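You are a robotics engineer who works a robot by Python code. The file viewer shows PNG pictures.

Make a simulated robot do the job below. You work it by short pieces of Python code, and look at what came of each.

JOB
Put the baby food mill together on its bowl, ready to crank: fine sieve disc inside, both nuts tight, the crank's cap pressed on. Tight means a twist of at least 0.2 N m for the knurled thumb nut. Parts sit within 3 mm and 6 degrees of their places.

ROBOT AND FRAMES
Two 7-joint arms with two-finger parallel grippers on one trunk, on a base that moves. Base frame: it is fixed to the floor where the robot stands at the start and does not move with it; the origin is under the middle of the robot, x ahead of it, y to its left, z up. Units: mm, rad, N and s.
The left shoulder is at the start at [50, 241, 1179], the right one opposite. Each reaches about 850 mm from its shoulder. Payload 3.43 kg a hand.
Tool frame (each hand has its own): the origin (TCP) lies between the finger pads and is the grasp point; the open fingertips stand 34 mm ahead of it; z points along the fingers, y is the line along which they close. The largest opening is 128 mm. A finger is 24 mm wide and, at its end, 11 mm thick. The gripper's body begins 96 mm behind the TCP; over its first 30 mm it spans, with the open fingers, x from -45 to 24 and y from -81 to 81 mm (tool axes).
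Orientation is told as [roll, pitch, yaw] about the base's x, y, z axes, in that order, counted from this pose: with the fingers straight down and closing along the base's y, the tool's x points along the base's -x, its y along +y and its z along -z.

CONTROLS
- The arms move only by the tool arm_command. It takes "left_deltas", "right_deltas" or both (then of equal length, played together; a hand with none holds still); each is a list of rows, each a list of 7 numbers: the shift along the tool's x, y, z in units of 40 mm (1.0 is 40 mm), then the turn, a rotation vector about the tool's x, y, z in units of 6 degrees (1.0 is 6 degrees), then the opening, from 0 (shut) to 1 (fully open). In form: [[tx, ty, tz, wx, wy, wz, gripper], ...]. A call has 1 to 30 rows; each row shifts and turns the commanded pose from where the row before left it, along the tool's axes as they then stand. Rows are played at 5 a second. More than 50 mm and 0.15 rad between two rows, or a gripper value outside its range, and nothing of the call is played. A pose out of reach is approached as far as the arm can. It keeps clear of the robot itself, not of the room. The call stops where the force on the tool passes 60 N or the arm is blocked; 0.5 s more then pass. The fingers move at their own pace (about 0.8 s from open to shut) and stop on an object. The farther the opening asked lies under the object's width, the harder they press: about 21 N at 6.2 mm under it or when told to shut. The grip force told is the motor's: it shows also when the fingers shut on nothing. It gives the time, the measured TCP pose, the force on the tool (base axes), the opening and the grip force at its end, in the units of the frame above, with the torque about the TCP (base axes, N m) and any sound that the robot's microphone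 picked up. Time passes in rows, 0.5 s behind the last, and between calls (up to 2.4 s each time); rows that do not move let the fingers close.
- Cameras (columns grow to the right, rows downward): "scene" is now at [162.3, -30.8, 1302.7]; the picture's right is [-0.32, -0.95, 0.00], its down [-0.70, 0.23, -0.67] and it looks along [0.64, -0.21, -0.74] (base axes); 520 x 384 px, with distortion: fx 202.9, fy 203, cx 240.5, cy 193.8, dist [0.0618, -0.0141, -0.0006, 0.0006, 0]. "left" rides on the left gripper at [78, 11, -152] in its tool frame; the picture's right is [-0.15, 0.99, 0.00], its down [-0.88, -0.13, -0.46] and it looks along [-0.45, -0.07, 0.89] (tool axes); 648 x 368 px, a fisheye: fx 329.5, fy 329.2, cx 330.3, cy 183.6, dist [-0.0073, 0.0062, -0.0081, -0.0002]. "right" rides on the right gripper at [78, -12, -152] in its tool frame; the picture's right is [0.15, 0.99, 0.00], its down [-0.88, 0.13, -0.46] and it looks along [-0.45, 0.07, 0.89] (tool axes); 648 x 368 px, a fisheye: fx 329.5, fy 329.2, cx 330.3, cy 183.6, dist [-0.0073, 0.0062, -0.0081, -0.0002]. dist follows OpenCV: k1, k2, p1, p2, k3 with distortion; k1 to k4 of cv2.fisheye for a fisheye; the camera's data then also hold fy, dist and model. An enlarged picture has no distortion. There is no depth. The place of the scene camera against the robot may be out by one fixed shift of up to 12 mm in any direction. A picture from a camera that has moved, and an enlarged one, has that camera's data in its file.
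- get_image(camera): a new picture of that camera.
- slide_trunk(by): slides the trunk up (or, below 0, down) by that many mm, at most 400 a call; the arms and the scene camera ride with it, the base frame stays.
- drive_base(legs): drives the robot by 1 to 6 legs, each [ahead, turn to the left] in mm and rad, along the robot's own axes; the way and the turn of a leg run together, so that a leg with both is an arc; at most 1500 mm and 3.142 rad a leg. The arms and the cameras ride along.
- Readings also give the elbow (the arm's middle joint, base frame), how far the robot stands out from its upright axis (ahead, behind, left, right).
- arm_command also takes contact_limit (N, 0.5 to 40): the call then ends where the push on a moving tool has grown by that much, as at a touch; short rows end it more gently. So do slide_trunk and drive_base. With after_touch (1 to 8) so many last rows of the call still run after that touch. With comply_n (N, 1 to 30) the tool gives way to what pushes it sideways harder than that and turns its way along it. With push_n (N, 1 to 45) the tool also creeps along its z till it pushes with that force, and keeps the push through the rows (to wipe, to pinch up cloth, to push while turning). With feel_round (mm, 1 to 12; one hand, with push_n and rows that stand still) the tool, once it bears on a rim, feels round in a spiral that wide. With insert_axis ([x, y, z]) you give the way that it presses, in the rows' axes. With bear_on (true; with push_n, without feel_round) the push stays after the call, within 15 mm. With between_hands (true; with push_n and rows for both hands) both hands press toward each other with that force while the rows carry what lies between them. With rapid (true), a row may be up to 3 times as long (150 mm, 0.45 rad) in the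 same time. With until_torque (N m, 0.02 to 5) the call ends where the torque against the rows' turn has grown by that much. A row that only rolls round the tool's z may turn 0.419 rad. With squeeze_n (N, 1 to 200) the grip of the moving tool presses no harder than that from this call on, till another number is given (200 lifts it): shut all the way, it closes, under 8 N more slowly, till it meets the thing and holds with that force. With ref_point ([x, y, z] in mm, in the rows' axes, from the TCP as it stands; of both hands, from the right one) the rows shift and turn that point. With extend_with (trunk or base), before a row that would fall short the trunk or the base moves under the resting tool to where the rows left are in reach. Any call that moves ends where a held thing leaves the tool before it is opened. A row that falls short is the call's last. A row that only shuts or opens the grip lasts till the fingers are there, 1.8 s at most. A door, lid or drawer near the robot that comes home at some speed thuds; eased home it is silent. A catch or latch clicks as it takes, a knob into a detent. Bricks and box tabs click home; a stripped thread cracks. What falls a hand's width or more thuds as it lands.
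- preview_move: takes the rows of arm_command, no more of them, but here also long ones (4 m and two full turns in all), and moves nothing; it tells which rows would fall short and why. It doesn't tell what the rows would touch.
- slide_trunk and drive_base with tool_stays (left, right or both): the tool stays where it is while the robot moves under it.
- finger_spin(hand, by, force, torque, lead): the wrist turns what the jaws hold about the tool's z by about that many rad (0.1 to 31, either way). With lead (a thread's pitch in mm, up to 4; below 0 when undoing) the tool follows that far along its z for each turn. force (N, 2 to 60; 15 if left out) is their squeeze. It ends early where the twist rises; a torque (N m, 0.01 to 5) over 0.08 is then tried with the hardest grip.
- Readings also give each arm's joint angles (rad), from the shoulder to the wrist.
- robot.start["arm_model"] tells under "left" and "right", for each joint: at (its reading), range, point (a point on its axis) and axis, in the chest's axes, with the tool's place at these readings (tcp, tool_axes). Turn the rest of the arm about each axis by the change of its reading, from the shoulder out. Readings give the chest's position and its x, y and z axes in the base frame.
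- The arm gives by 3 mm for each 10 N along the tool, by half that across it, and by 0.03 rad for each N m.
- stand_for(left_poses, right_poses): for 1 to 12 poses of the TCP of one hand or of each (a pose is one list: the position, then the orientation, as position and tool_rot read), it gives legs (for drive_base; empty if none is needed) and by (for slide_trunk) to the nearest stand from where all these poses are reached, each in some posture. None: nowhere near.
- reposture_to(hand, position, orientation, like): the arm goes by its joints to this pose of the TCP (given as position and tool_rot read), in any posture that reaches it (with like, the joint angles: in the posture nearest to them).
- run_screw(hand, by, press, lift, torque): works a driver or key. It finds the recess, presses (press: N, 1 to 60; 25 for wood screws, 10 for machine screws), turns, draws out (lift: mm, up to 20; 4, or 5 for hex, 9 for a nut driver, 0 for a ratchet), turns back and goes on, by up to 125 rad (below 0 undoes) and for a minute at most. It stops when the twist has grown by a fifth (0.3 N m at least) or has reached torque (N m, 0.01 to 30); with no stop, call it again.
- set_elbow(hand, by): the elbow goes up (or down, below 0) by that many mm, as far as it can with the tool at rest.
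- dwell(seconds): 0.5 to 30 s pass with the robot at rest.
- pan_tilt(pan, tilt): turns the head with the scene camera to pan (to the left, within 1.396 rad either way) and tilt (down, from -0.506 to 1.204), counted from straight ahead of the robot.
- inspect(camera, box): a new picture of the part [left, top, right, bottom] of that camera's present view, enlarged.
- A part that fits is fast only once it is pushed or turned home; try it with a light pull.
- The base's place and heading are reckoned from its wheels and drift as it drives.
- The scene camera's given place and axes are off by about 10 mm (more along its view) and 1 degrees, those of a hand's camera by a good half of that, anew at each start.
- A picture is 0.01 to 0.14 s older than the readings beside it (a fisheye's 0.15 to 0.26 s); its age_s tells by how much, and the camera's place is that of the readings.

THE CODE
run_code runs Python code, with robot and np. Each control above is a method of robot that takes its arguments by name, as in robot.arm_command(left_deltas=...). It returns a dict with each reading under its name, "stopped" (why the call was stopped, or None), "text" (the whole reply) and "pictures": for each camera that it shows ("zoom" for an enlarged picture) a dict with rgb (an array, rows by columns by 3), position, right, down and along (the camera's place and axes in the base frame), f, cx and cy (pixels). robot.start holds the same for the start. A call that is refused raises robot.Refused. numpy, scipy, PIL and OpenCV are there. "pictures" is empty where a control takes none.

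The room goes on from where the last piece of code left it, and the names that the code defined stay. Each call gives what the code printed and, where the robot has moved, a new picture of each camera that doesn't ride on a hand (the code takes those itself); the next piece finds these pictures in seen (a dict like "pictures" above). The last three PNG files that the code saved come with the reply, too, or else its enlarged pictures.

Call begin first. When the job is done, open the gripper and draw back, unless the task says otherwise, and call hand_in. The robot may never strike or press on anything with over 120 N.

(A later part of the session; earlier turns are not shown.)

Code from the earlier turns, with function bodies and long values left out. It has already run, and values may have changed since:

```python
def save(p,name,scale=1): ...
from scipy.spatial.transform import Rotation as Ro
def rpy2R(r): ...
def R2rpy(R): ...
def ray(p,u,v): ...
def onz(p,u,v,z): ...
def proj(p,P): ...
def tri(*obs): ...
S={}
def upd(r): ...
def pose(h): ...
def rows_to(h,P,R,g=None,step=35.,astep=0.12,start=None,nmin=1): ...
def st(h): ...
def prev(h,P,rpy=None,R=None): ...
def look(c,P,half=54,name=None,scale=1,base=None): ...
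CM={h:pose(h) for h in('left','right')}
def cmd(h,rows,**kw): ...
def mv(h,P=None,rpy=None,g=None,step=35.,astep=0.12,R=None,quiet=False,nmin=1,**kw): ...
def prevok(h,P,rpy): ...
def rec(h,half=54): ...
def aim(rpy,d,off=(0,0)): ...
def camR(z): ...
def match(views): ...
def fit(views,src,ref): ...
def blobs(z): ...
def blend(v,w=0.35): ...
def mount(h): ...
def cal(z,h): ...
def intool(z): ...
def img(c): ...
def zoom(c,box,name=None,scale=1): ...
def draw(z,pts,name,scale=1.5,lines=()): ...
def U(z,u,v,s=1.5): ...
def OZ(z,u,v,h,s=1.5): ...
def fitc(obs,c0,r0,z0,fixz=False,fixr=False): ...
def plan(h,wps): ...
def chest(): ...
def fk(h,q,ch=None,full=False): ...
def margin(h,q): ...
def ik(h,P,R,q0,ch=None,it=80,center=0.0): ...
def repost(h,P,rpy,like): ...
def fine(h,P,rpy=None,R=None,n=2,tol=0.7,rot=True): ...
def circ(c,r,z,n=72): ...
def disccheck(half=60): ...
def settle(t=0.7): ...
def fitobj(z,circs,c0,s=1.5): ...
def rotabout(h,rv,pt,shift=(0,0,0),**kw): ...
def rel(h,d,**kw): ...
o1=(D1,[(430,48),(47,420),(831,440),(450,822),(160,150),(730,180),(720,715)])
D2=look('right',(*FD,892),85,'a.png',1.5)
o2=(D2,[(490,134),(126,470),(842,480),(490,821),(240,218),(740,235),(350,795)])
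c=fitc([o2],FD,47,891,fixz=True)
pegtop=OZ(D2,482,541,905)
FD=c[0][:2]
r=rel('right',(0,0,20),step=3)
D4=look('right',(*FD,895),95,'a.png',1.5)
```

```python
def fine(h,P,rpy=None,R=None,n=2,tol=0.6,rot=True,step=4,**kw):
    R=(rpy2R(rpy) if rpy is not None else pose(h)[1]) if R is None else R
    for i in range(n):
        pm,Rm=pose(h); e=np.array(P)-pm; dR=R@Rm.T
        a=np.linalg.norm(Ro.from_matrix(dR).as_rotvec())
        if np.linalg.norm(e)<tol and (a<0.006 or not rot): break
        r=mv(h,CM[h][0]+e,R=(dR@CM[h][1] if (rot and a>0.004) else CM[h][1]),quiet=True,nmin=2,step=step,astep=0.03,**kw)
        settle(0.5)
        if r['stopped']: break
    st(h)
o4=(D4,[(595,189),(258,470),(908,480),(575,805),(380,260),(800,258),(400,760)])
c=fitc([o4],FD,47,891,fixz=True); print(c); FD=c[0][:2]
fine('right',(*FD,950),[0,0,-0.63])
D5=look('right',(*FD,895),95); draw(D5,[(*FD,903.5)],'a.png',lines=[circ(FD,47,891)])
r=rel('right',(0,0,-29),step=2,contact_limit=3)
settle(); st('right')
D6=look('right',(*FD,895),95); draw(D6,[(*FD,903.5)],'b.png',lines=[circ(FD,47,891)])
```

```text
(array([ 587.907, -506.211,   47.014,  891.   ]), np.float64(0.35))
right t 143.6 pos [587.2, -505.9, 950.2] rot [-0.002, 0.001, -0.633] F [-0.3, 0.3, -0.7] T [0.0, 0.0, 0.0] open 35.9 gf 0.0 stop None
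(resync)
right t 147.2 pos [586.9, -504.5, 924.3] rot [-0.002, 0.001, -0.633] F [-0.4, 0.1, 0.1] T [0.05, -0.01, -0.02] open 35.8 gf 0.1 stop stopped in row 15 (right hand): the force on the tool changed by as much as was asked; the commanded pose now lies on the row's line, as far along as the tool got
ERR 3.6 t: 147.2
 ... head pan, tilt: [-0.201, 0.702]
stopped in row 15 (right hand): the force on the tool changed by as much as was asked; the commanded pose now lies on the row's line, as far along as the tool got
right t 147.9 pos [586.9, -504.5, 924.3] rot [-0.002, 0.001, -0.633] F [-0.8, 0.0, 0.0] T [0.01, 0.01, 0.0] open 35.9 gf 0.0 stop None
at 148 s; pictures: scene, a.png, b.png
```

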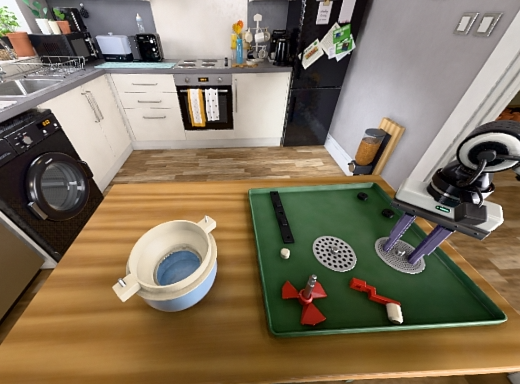

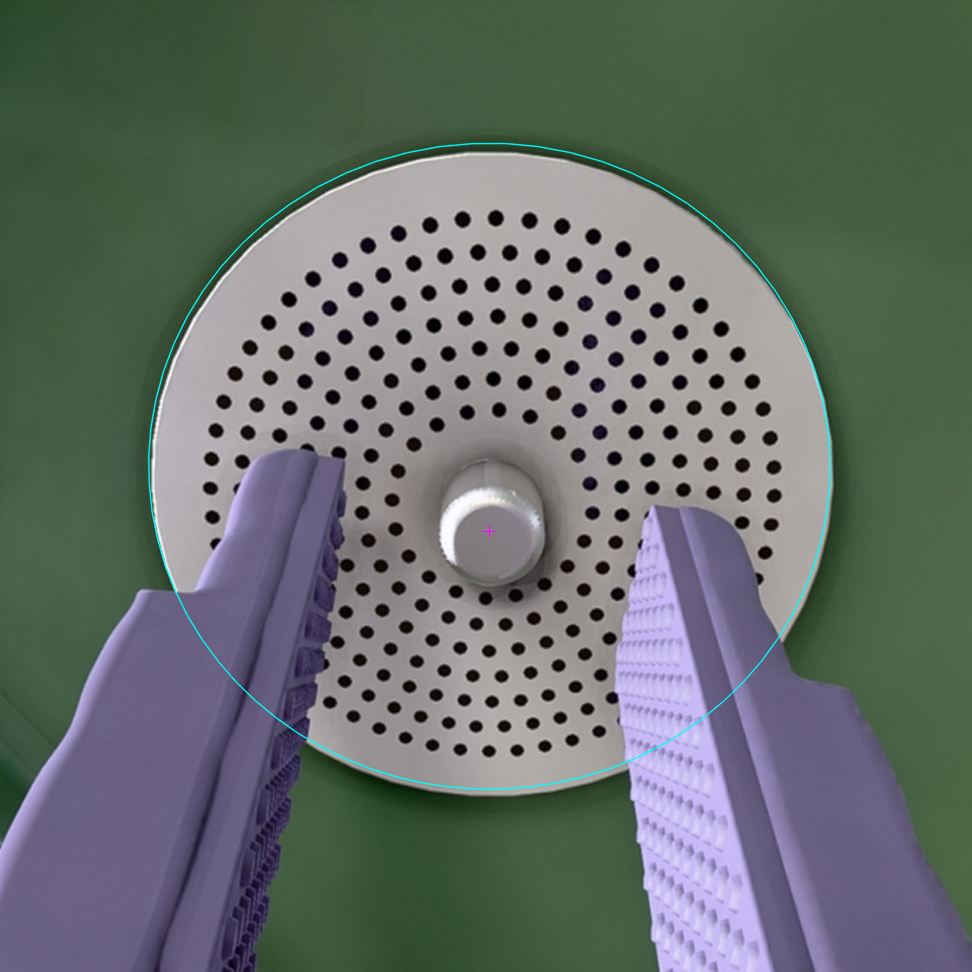

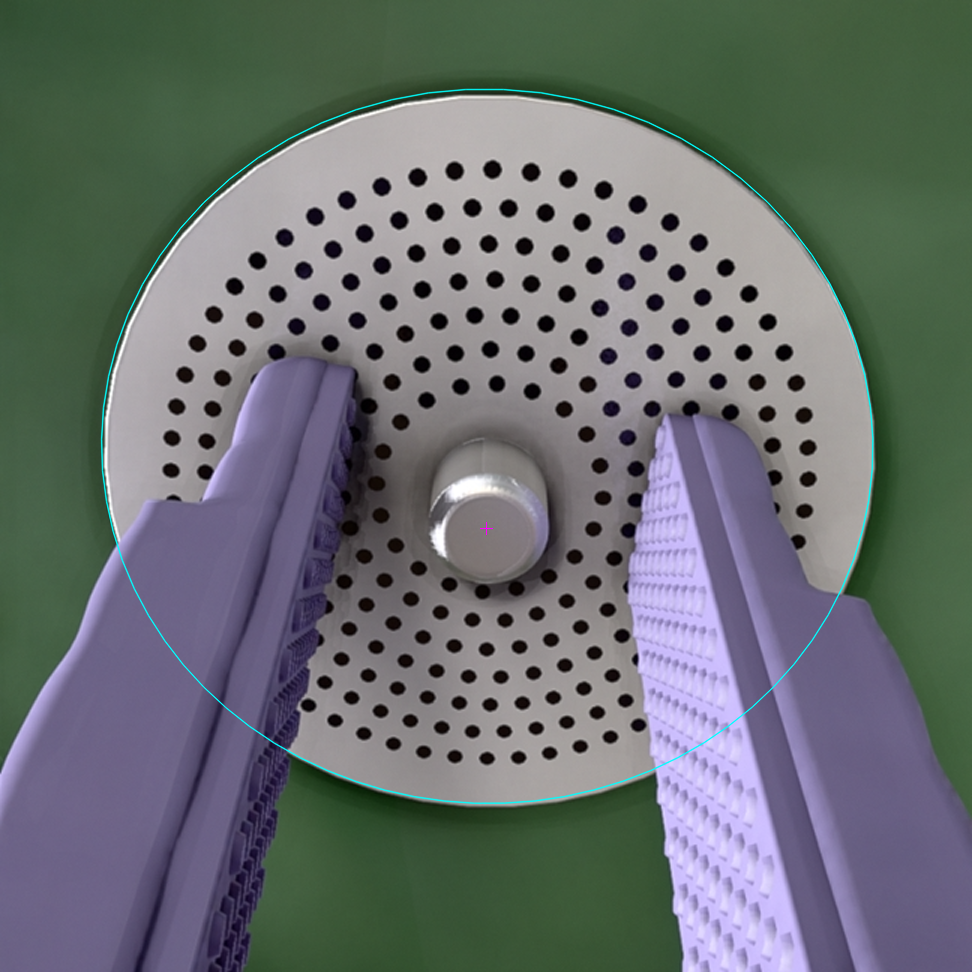

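```python
rel('right',(1.3,-1.7,1.8),nmin=2); settle(0.5); st('right')
mv('right',g=0,nmin=6); settle(0.5); st('right')
rel('right',(0,0,30),step=5); settle(); st('right')
D7=look('right',pose('right')[0]+[0,0,-35],95,'a.png',1.5)
look('scene',(588,-506,925),35,'c.png',2)
```

```text
right t 148.6 pos [588.0, -508.2, 925.8] rot [-0.002, 0.001, -0.633] F [0.2, -1.2, 0.2] T [0.01, 0.01, 0.0] open 35.9 gf 0.0 stop None
right t 149.1 pos [588.1, -508.1, 925.8] rot [-0.002, 0.001, -0.633] F [0.4, -0.3, 0.0] T [-0.03, 0.0, -0.02] open 35.9 gf 0.0 stop None
right t 150.9 pos [588.1, -508.0, 925.7] rot [-0.002, 0.001, -0.633] F [-0.6, 0.1, 0.3] T [-0.02, 0.01, 0.0] open 12.7 gf 21.3 stop None
right t 151.4 pos [588.1, -508.0, 925.7] rot [-0.002, 0.001, -0.633] F [0.3, 0.4, -0.7] T [0.0, 0.02, -0.01] open 12.7 gf 21.1 stop None
right t 152.9 pos [589.6, -507.1, 959.2] rot [-0.002, 0.001, -0.633] F [0.4, -0.4, -0.8] T [0.01, 0.04, 0.01] open 12.7 gf 21.1 stop None
right t 153.6 pos [589.5, -507.2, 958.8] rot [-0.002, 0.001, -0.633] F [-0.1, 0.2, -0.8] T [0.0, -0.02, 0.04] open 12.7 gf 21.2 stop None
at 154 s; pictures: scene, a.png, c.png
```

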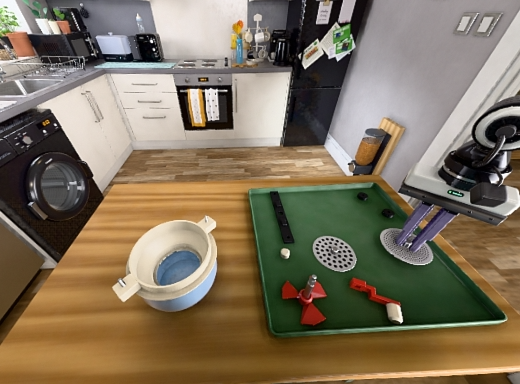

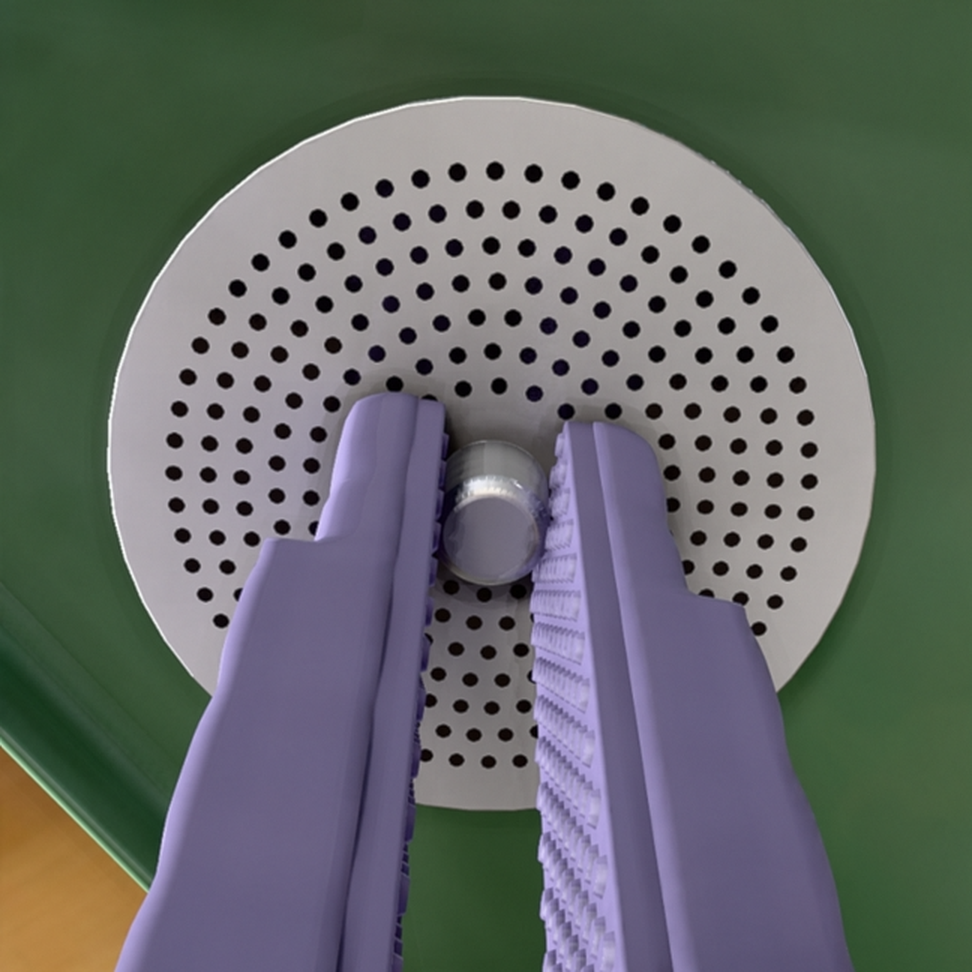

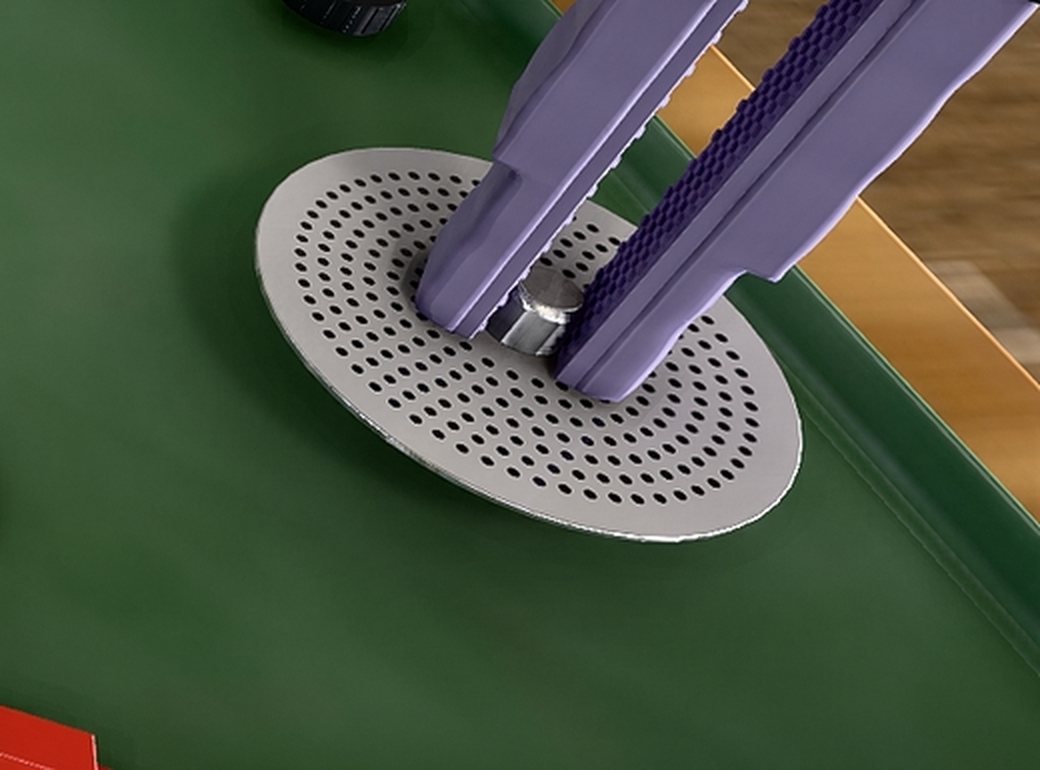

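```python
c=fitobj(D7,[(47,0,[(490,96),(108,460),(875,450),(490,810),(240,190),(760,200),(190,668),(810,645)])],pose('right')[0]+[0,0,-35.5]); print(c, c[0][:3]-pose('right')[0])
MC=np.array([495.8,-24.6])
mv('right',(589,-507,1100),step=20)
mv('right',(*MC,1100),[0,0,-0.63],step=28)
mv('right',(*MC,1060),[0,0,-0.63],step=8)
settle(); fine('right',(*MC,1060),[0,0,-0.63])
E1=look('right',(*MC,998),135); draw(E1,[(*MC,998)],'a.png',lines=[circ(MC,66.1,998),circ(MC,79.9,978.5)])
look('scene',(*MC,990),60,'c.png',2)
```

```text
(array([ 589.843, -506.705,  921.712,   -0.02 ,    0.003]), array([ 0.1,  0.3,  0.2,  0.2, -0.2, -0.1, -0.3, -0.2])) [  0.343   0.495 -37.088]
right t 155.6 pos [588.0, -508.4, 1101.9] rot [-0.002, 0.001, -0.633] F [0.1, 0.0, -0.1] T [0.0, -0.03, 0.05] open 12.7 gf 20.9 stop None
right t 159.7 pos [495.3, -25.3, 1103.2] rot [0.002, 0.002, -0.634] F [0.2, -0.2, -0.4] T [0.04, -0.01, 0.01] open 12.7 gf 20.1 stop None
right t 161.1 pos [496.4, -25.9, 1062.8] rot [0.0, 0.002, -0.634] F [-0.3, -0.2, -1.2] T [0.01, -0.01, 0.02] open 12.7 gf 21.1 stop None
right t 162.9 pos [495.6, -24.1, 1060.2] rot [0.001, 0.002, -0.627] F [0.0, 0.3, -0.9] T [0.0, 0.01, 0.02] open 12.7 gf 21.3 stop None
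at 163 s; pictures: scene, a.png, c.png
```

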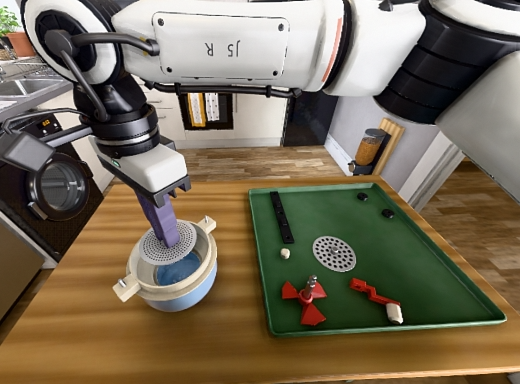

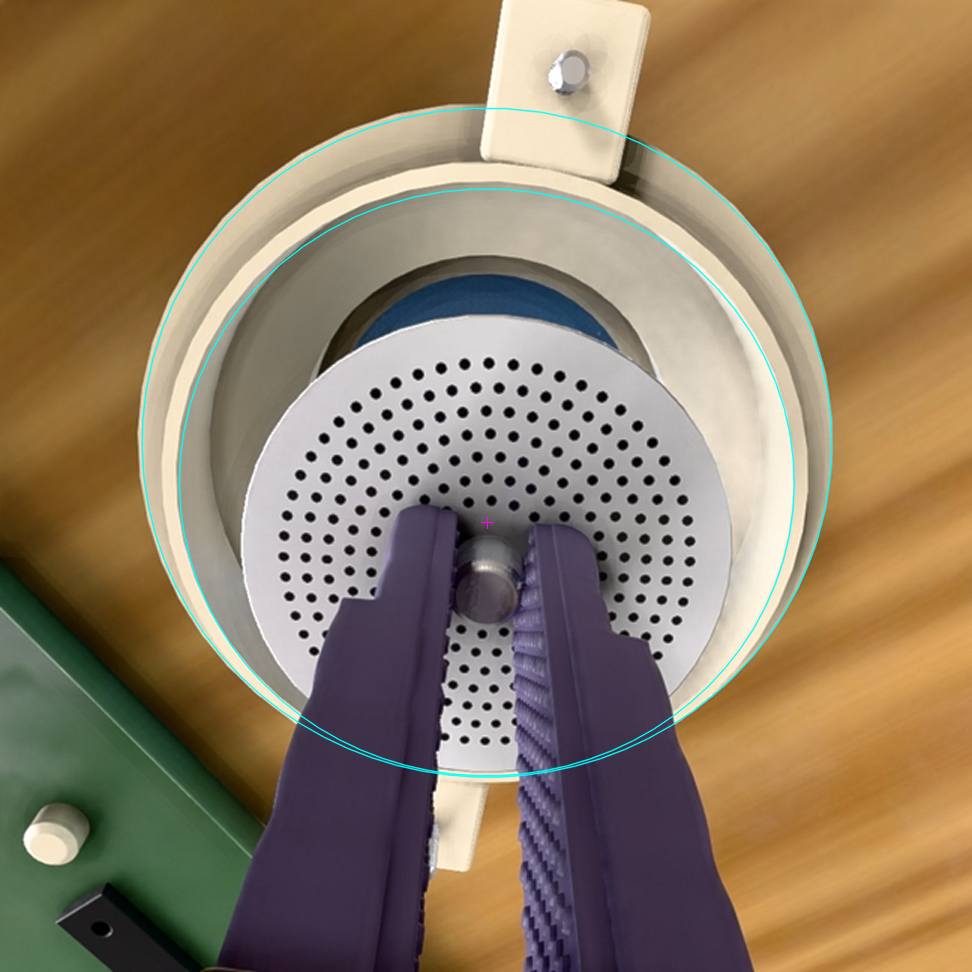

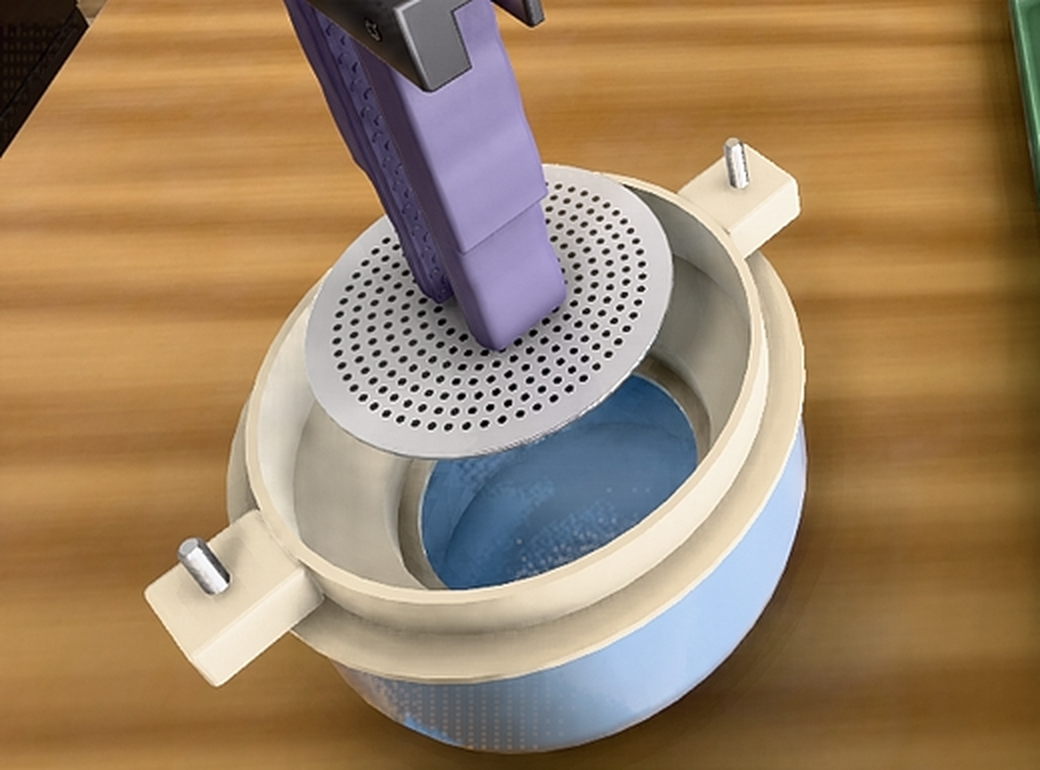

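```python
mv('right',CM['right'][0]+[-0.8,-0.5,-65],step=5,contact_limit=4)
settle(); fine('right',(494.8,-24.7,993),[0,0,-0.63],contact_limit=4)
E2=look('right',(*MC,958),100); draw(E2,[],'a.png',lines=[circ(MC,66.1,998),circ(MC,48,946)])
r=rel('right',(0,0,-28),step=2,contact_limit=3)
settle(); st('right')
E3=look('right',(*MC,935),100,'b.png',1.5)
```

```text
right t 166.2 pos [493.8, -26.0, 995.9] rot [0.001, 0.004, -0.627] F [0.7, -0.6, -0.3] T [-0.01, -0.02, 0.02] open 12.7 gf 20.1 stop None
right t 169.3 pos [497.2, -24.8, 994.1] rot [0.001, 0.002, -0.627] F [-1.4, 0.8, -0.2] T [-0.03, 0.0, -0.01] open 12.7 gf 20.9 stop None
(resync)
right t 172.5 pos [495.0, -26.9, 971.6] rot [0.001, 0.002, -0.627] F [0.2, 0.4, 0.1] T [0.03, -0.03, 0.0] open 12.7 gf 21.2 stop stopped in row 13 (right hand): the force on the tool changed by as much as was asked; the commanded pose now lies on the row's line, as far along as the tool got
ERR 10.0 t: 172.5
 ... head pan, tilt: [-0.201, 0.702]
stopped in row 13 (right hand): the force on the tool changed by as much as was asked; the commanded pose now lies on the row's line, as far along as the tool got
right t 173.2 pos [495.0, -26.9, 971.6] rot [0.001, 0.002, -0.627] F [0.3, -0.1, -0.1] T [0.02, -0.01, 0.03] open 12.7 gf 20.7 stop None
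at 173 s; pictures: scene, a.png, b.png
```

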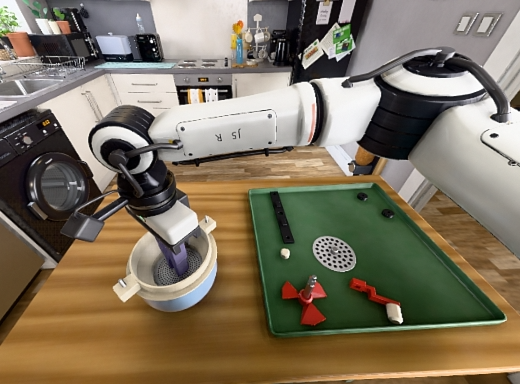

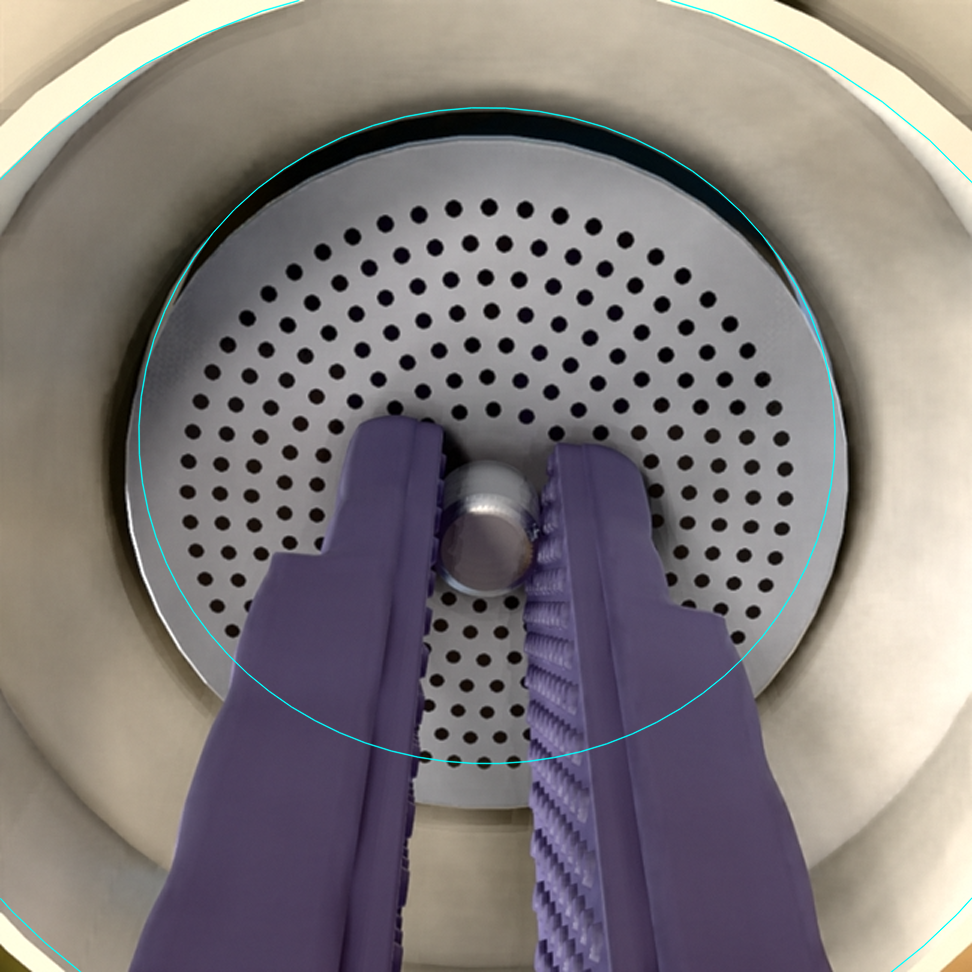

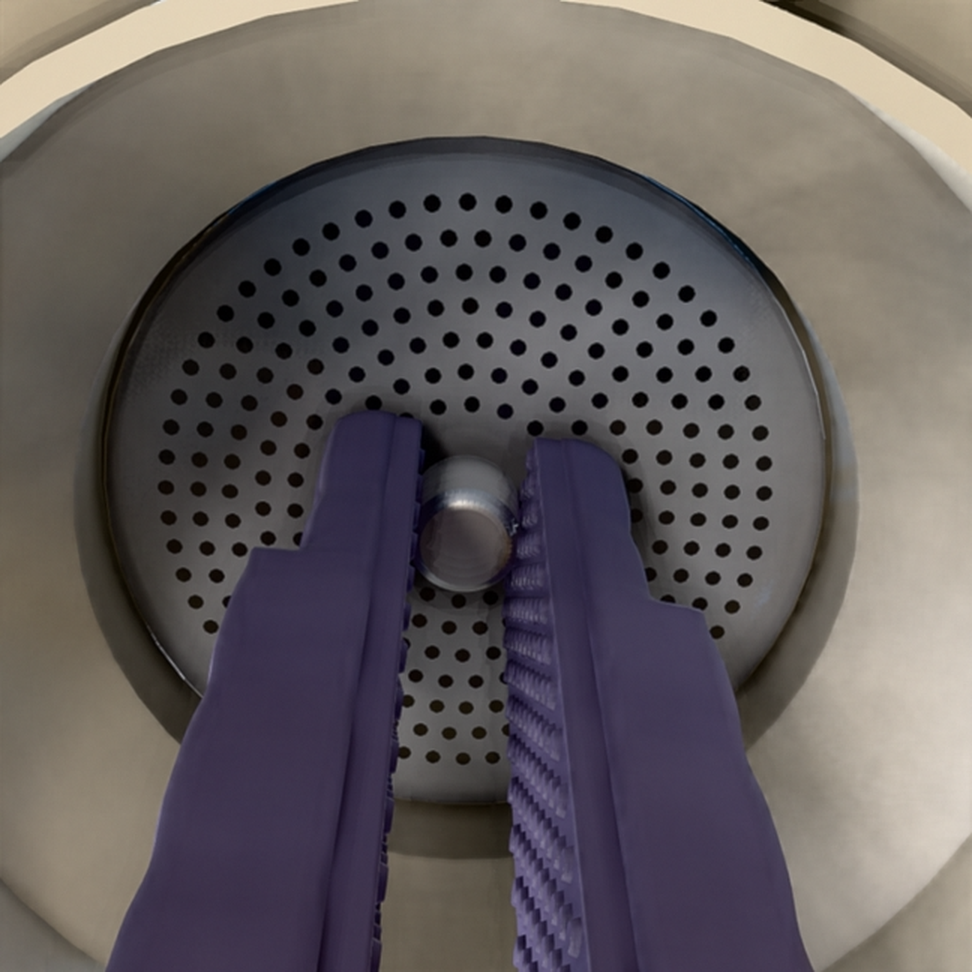

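```python
mv('right',g=0.22,nmin=4)
rel('right',(0,0,50),step=6,quiet=True)
mv('right',(515,-35,1090),[0,0,-0.63],g=1,step=15)
settle(); st('right')
A1=look('right',(*MC,940),62,'a.png',1.5)
A1b=look('right',(*MC,1000),140,'b.png',1.5)
look('scene',(*MC,960),45,'c.png',2)
```

```text
right t 174.3 pos [495.0, -26.9, 971.6] rot [0.001, 0.002, -0.627] F [0.1, -0.8, 0.7] T [-0.03, 0.02, -0.03] open 28.0 gf 0.0 stop None
right t 177.8 pos [514.8, -32.3, 1092.4] rot [-0.001, -0.001, -0.634] F [-0.6, 0.7, 0.7] T [0.0, 0.02, 0.02] open 127.9 gf 0.0 stop None
right t 178.5 pos [514.7, -32.3, 1091.9] rot [-0.001, -0.001, -0.634] F [0.4, -0.9, 1.2] T [-0.01, 0.02, -0.01] open 127.9 gf 0.0 stop None
at 179 s; pictures: scene, a.png, b.png, c.png
```

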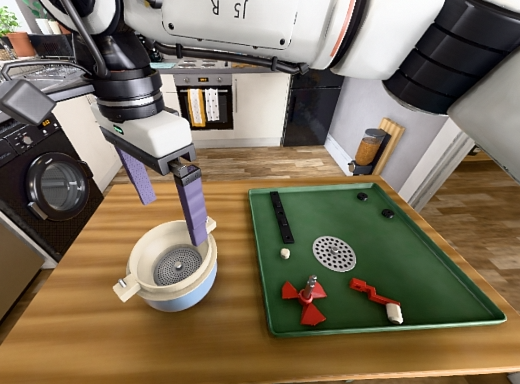

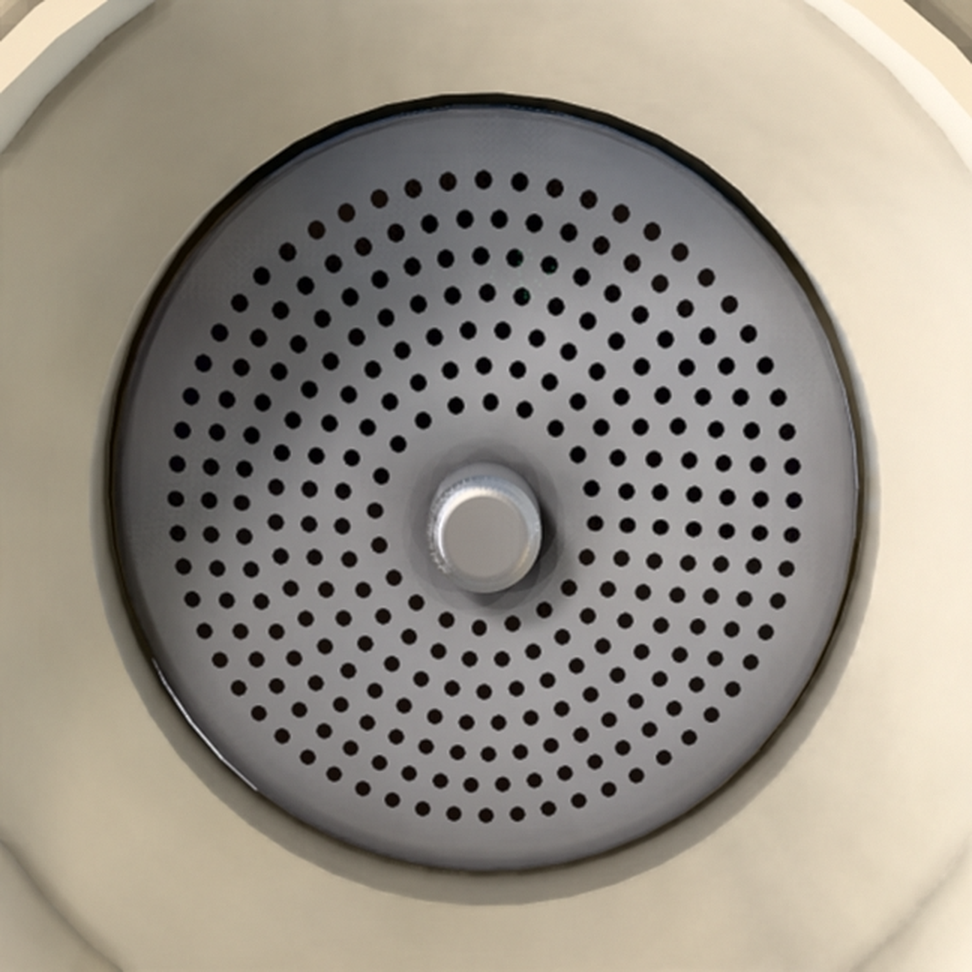

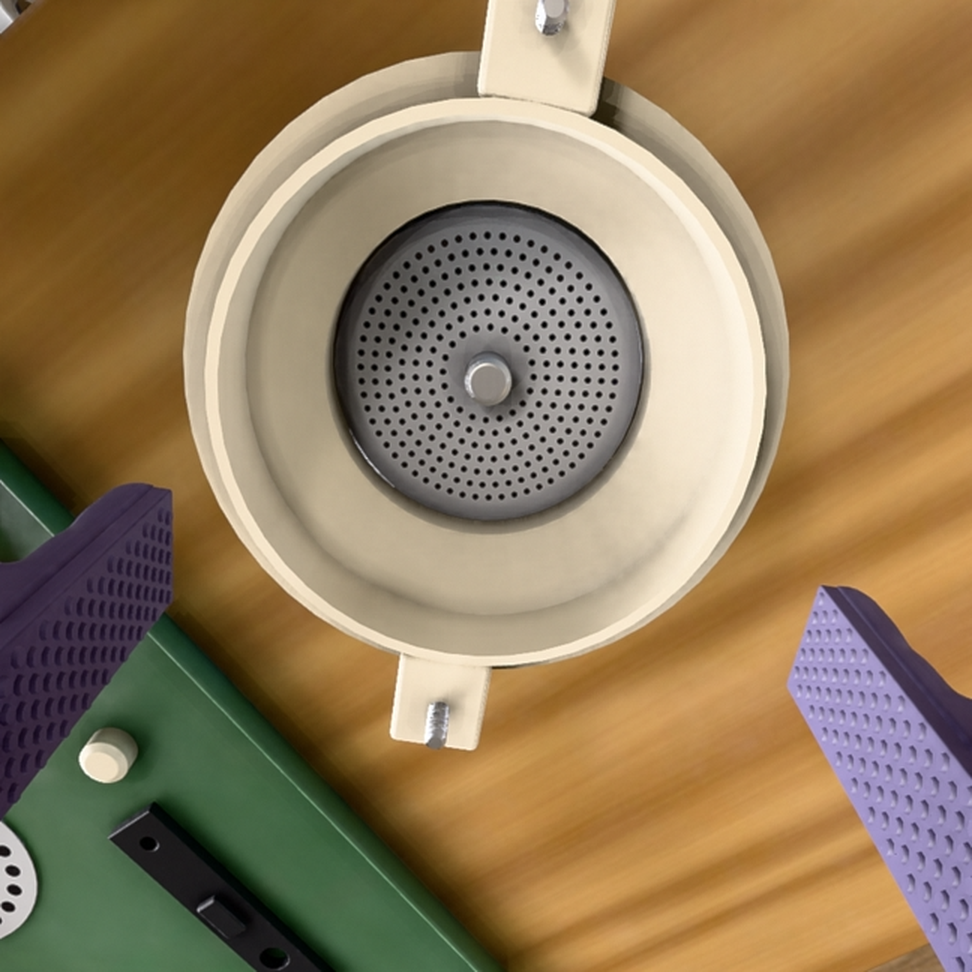

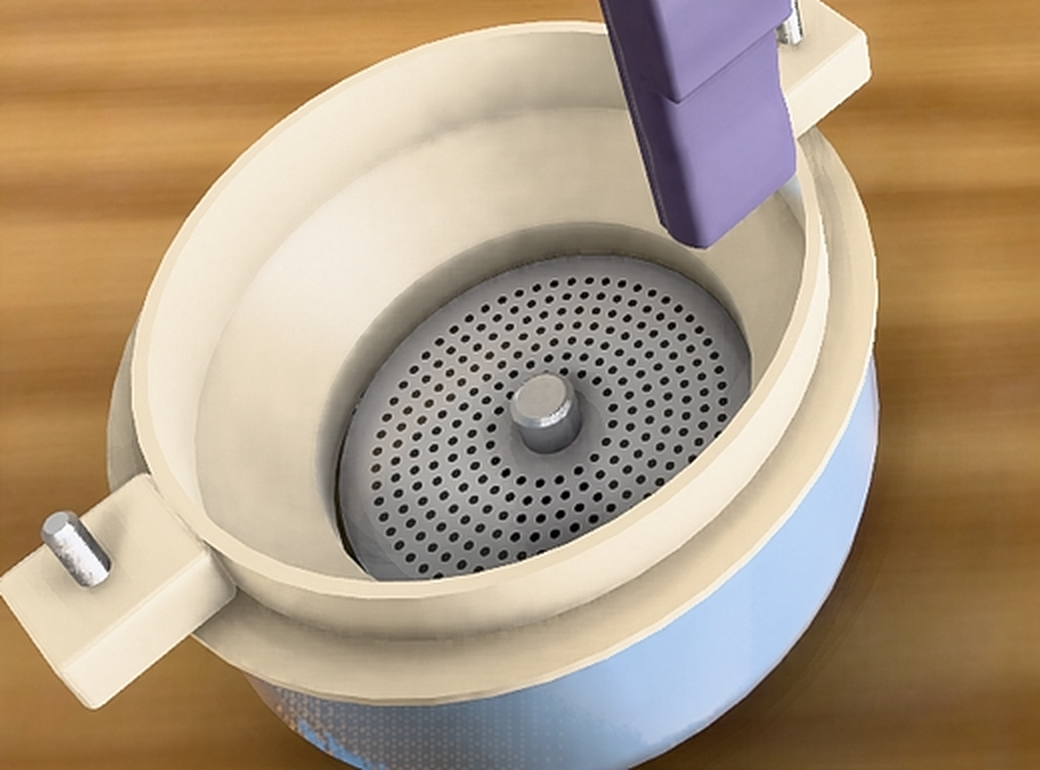

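```python
print(fitobj(A1,[(47,0,[(490,107),(117,490),(858,490),(490,870),(230,205),(740,205),(230,765),(750,757)])],(*MC,936)))
print('peg',OZ(A1,485,536,949))
print(fitobj(A1b,[(66.1,0,[(490,120),(218,380),(753,390),(470,655)]),(69,0,[(205,380),(765,400),(440,100),(500,666)]),(79.9,-19.5,[(183,360),(789,360),(400,65),(680,128),(230,535)])],(*MC,998)))
print(OZ(A1b,555,7,1016),OZ(A1b,436,741,1016))
mv('right',(500,-250,1100),[0,0,-0.3])
settle(); st('right')
R1=look('right',(480,-250,950),80,'a.png',1.5)
print(plan('right',[((520,-330,1080),[0.35,0,-1.57])]))
mv('right',(500,-340,1080),[0.35,0,-1.57]); settle()
R2=look('right',(480,-250,950),80,'b.png',1.5)
look('scene',(480,-250,950),50,'c.png',2)
```

```text
(array([495.23 , -24.922, 936.201,  -0.027,  -0.002]), array([-0.3, -0.3, -0. , -0. ,  0.4,  0.2,  0.1, -0. ]))
peg [495.344 -25.238 949.   ]
(array([495.371, -24.711, 998.846,  -0.03 ,   0.008]), array([-0.9, -0. , -0.1, -0.8,  0.1,  0.1,  0.7, -0.3, -0.4,  0.9, -0.3, -0.3,  1.1]))
[ 427.738   25.996 1016.   ] [ 562.203  -75.877 1016.   ]
right t 180.4 pos [498.8, -248.9, 1100.6] rot [-0.001, -0.002, -0.302] F [0.0, -0.1, -0.5] T [-0.02, 0.02, -0.02] open 127.9 gf 0.0 stop None
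right t 181.1 pos [499.0, -248.6, 1100.8] rot [-0.005, -0.004, -0.304] F [-0.5, -0.1, 0.2] T [-0.03, -0.03, 0.0] open 127.9 gf 0.1 stop None
every row is in reach
right t 183.6 pos [499.6, -339.4, 1081.9] rot [0.356, -0.001, -1.574] F [0.4, -0.7, -0.6] T [-0.02, -0.02, 0.05] open 127.9 gf 0.0 stop None
at 184 s; pictures: scene, a.png, b.png, c.png
```

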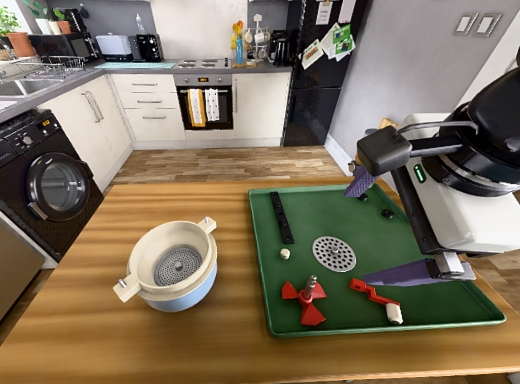

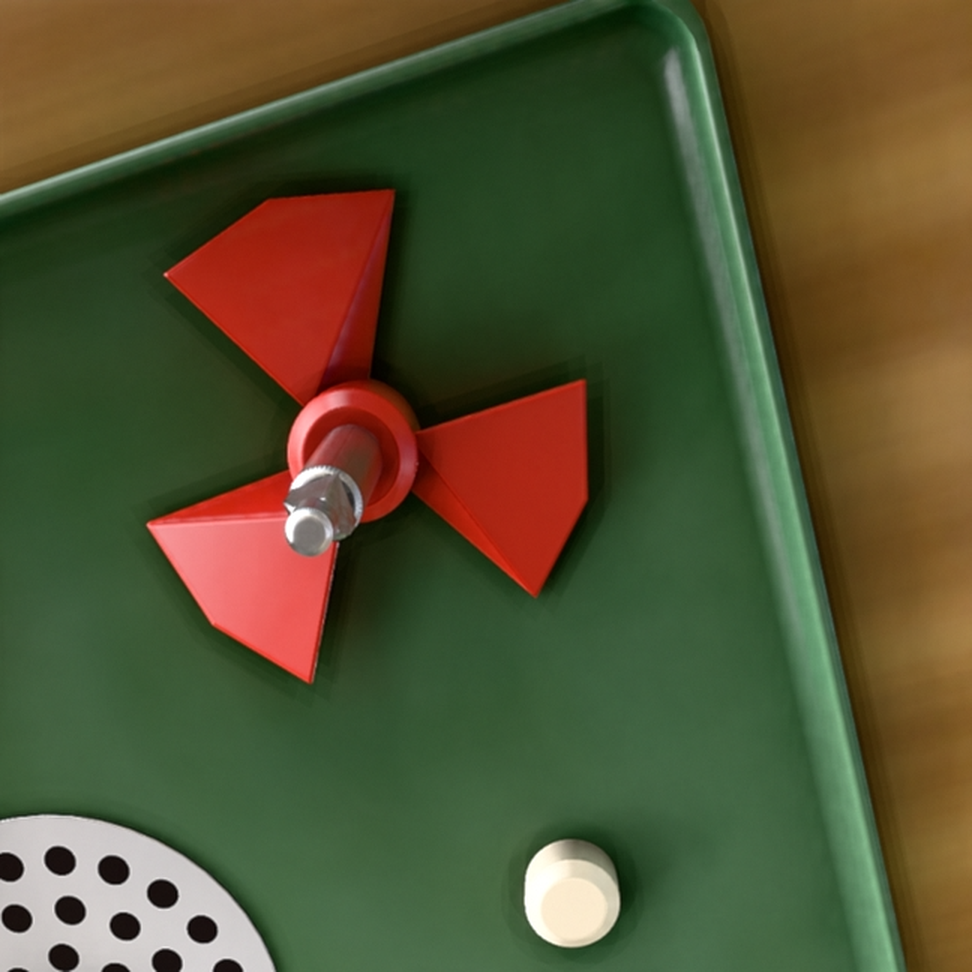

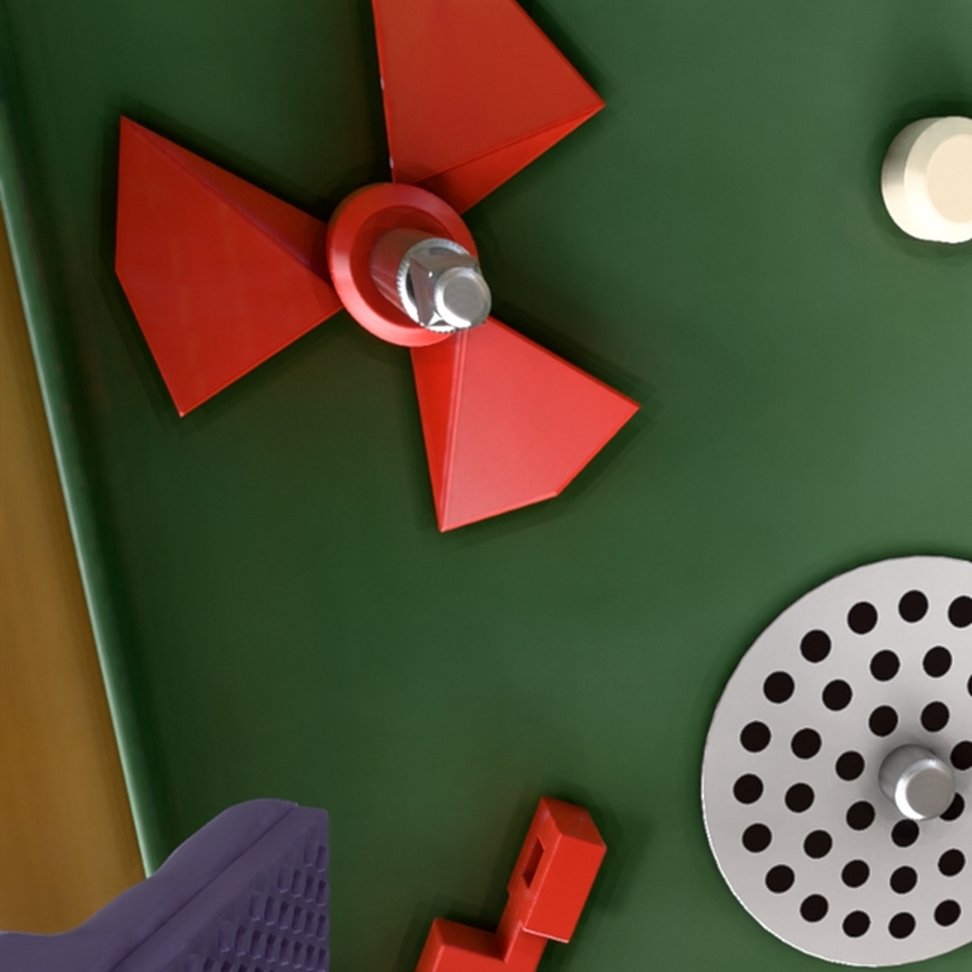

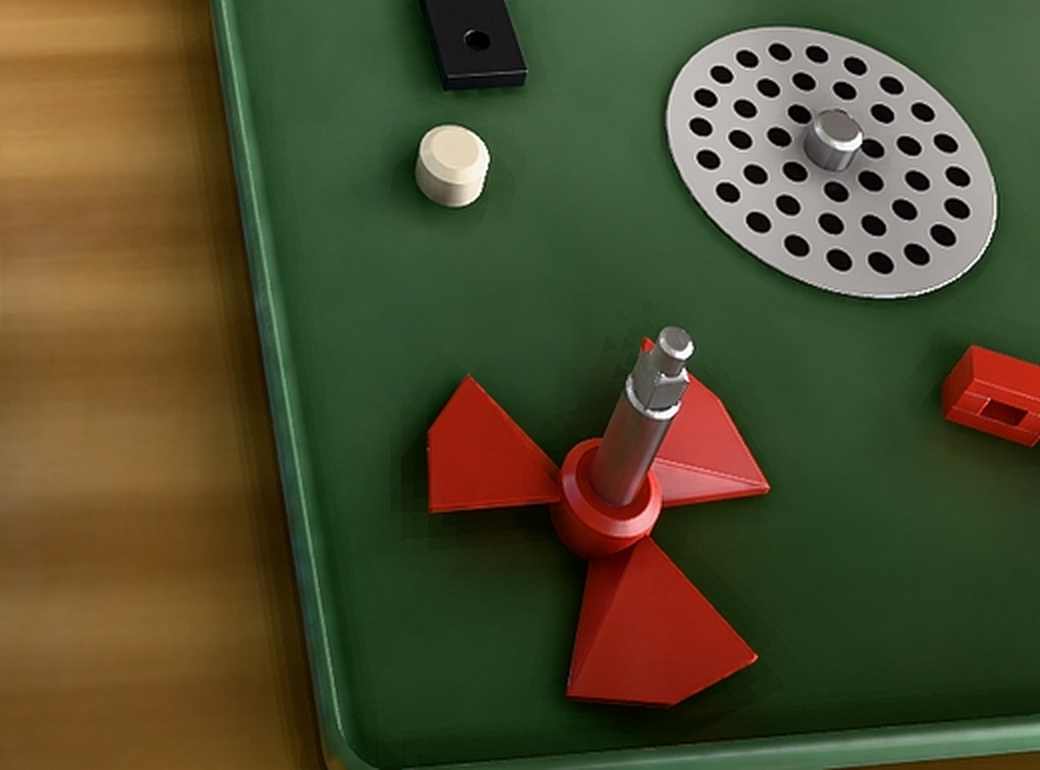

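```python
print('tip',tri(U(R1,309,532),U(R2,462,297)))
print('hub',tri(U(R1,352,457),U(R2,403,266)))
print('blade',tri(U(R1,148,523),U(R2,442,531)),tri(U(R1,393,190),U(R2,122,117)),tri(U(R1,312,682),U(R2,640,408)))
print(plan('right',[((480,-400,1060),[0,-0.4,1.0]) ]), '|',plan('right',[((500,-400,1100),[0,0,0.3]),((480,-380,1060),[0,-0.3,1.2]) ]))
```

```text
tip (array([ 470.01 , -275.061,  979.256]), [0.1, 0.1])
hub (array([ 469.929, -274.997,  908.202]), [0.3, 0.3])
blade (array([ 479.779, -320.363,  885.05 ]), [0.2, 0.2]) (array([ 427.992, -260.703,  888.605]), [0.1, 0.1]) (array([ 514.6  , -293.429,  891.616]), [0.0, 0.0])
right hand would fall short: row 1, 2, 3, 4, 5, 6, 7, 8, 9, 10, 11 (row 1: joint 4 at its end (1 is at the shoulder); short by 3.0 mm and 0.052 rad; another posture of the arm reaches the last pose; with extend_with the robot looks for a place from which the rows are in reach) | right hand would fall short: row 12 (row 12: joint 7 at its end (1 is at the shoulder); short by 5.0 mm and 0.087 rad; another posture of the arm reaches the last pose; with extend_with the robot looks for a place from which the rows are in reach)
at 184 s; pictures: scene
```

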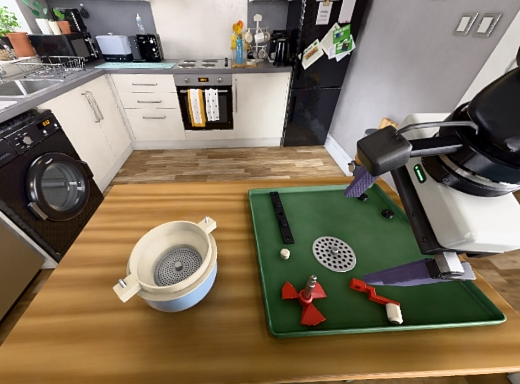

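```python
RC=np.array([470,-275.])
mv('right',(490,-300,1090),[0,0,-0.63],g=0.33,step=20)
mv('right',(*RC,1035),[0,0,-0.63],step=8); settle(0.5)
fine('right',(*RC,1035),[0,0,-0.63],n=1)
R3=look('right',(*RC,945),80); draw(R3,[(*RC,979),(*RC,908)],'a.png')
```

```text
right t 186.4 pos [490.1, -298.2, 1090.9] rot [-0.003, -0.004, -0.632] F [0.2, -0.4, 0.1] T [0.04, 0.01, 0.02] open 42.8 gf 0.1 stop None
right t 188.5 pos [470.6, -273.4, 1037.2] rot [-0.002, -0.003, -0.634] F [0.1, 0.7, 0.0] T [-0.01, 0.0, 0.02] open 42.8 gf 0.1 stop None
right t 190.0 pos [469.8, -275.0, 1033.4] rot [-0.004, -0.004, -0.628] F [-0.9, 0.0, -0.7] T [0.02, 0.02, 0.0] open 42.8 gf 0.0 stop None
at 190 s; pictures: scene, a.png
```

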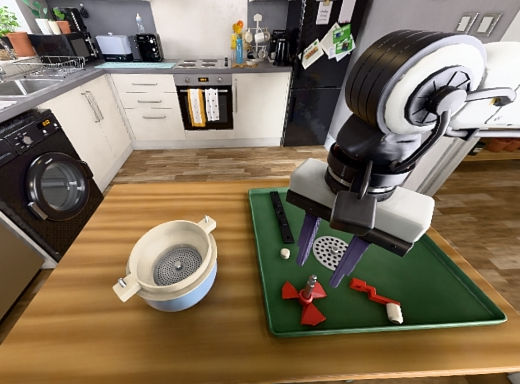

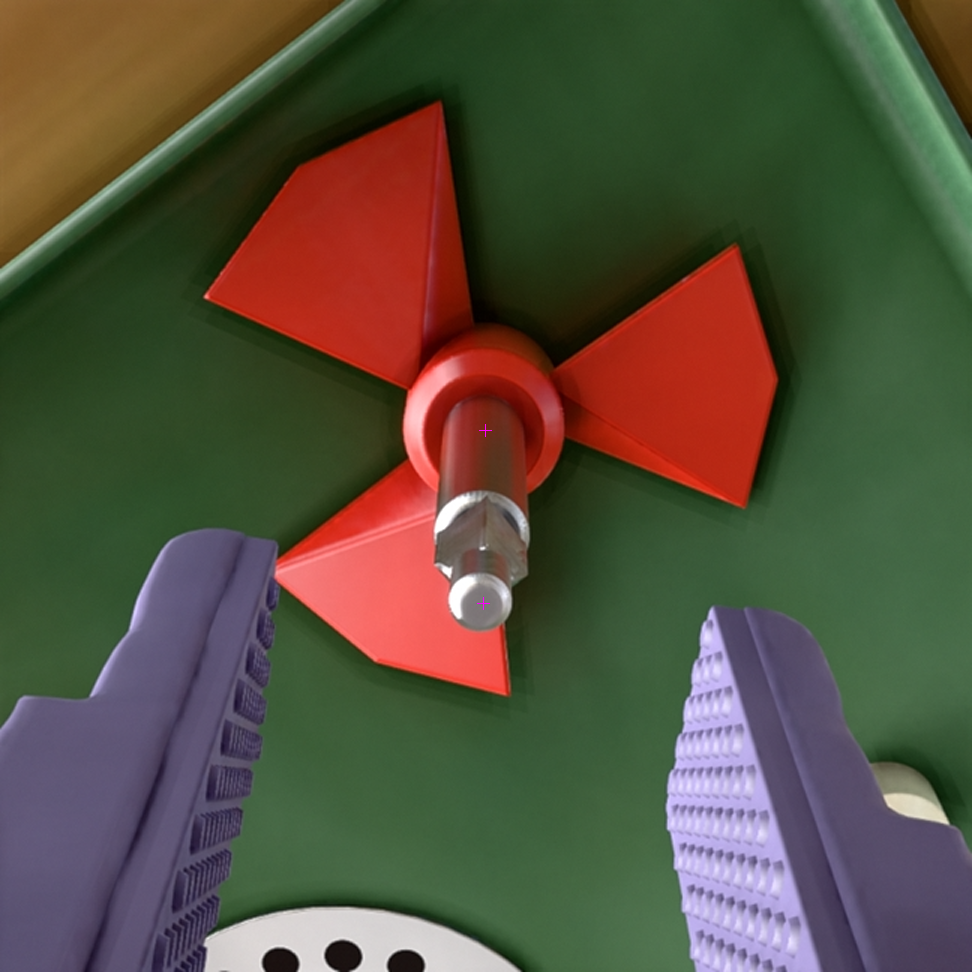

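```python
rel('right',(0,0,-72),step=5,contact_limit=4); settle(0.5)
fine('right',(469.8,-275.2,961),[0,0,-0.63],n=1)
R4=look('right',(*RC,945),90); draw(R4,[(*RC,979),(*RC,908)],'a.png')
mv('right',g=0,nmin=6); settle(0.5); st('right')
rel('right',(0,0,25),step=5); settle(); st('right')
R5=look('right',pose('right')[0]+[0,0,-25],110,'b.png',1.5)
look('scene',(470,-275,950),40,'c.png',2)
```

```text
right t 193.4 pos [471.1, -273.6, 961.4] rot [-0.004, -0.004, -0.628] F [0.0, -1.0, -0.2] T [-0.01, -0.01, 0.0] open 42.8 gf 0.1 stop None
right t 195.2 pos [468.5, -274.8, 960.7] rot [0.007, 0.001, -0.625] F [0.3, 0.6, -0.5] T [0.02, 0.02, -0.03] open 42.8 gf 0.1 stop None
right t 197.0 pos [468.5, -274.7, 960.7] rot [0.007, 0.001, -0.625] F [1.3, -0.2, 0.9] T [0.01, 0.0, -0.01] open 11.0 gf 20.8 stop None
right t 197.5 pos [468.5, -274.8, 960.7] rot [0.007, 0.001, -0.625] F [0.4, 1.1, -0.5] T [0.01, -0.01, 0.04] open 11.0 gf 21.5 stop None
right t 198.9 pos [468.0, -275.2, 986.8] rot [0.007, 0.001, -0.625] F [-0.1, 0.1, -0.9] T [0.0, 0.0, -0.02] open 11.0 gf 20.6 stop None
right t 199.6 pos [468.2, -275.3, 986.6] rot [0.007, 0.001, -0.625] F [0.6, 0.0, -0.9] T [-0.05, 0.01, -0.07] open 11.0 gf 20.8 stop None
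at 200 s; pictures: scene, a.png, b.png, c.png
```

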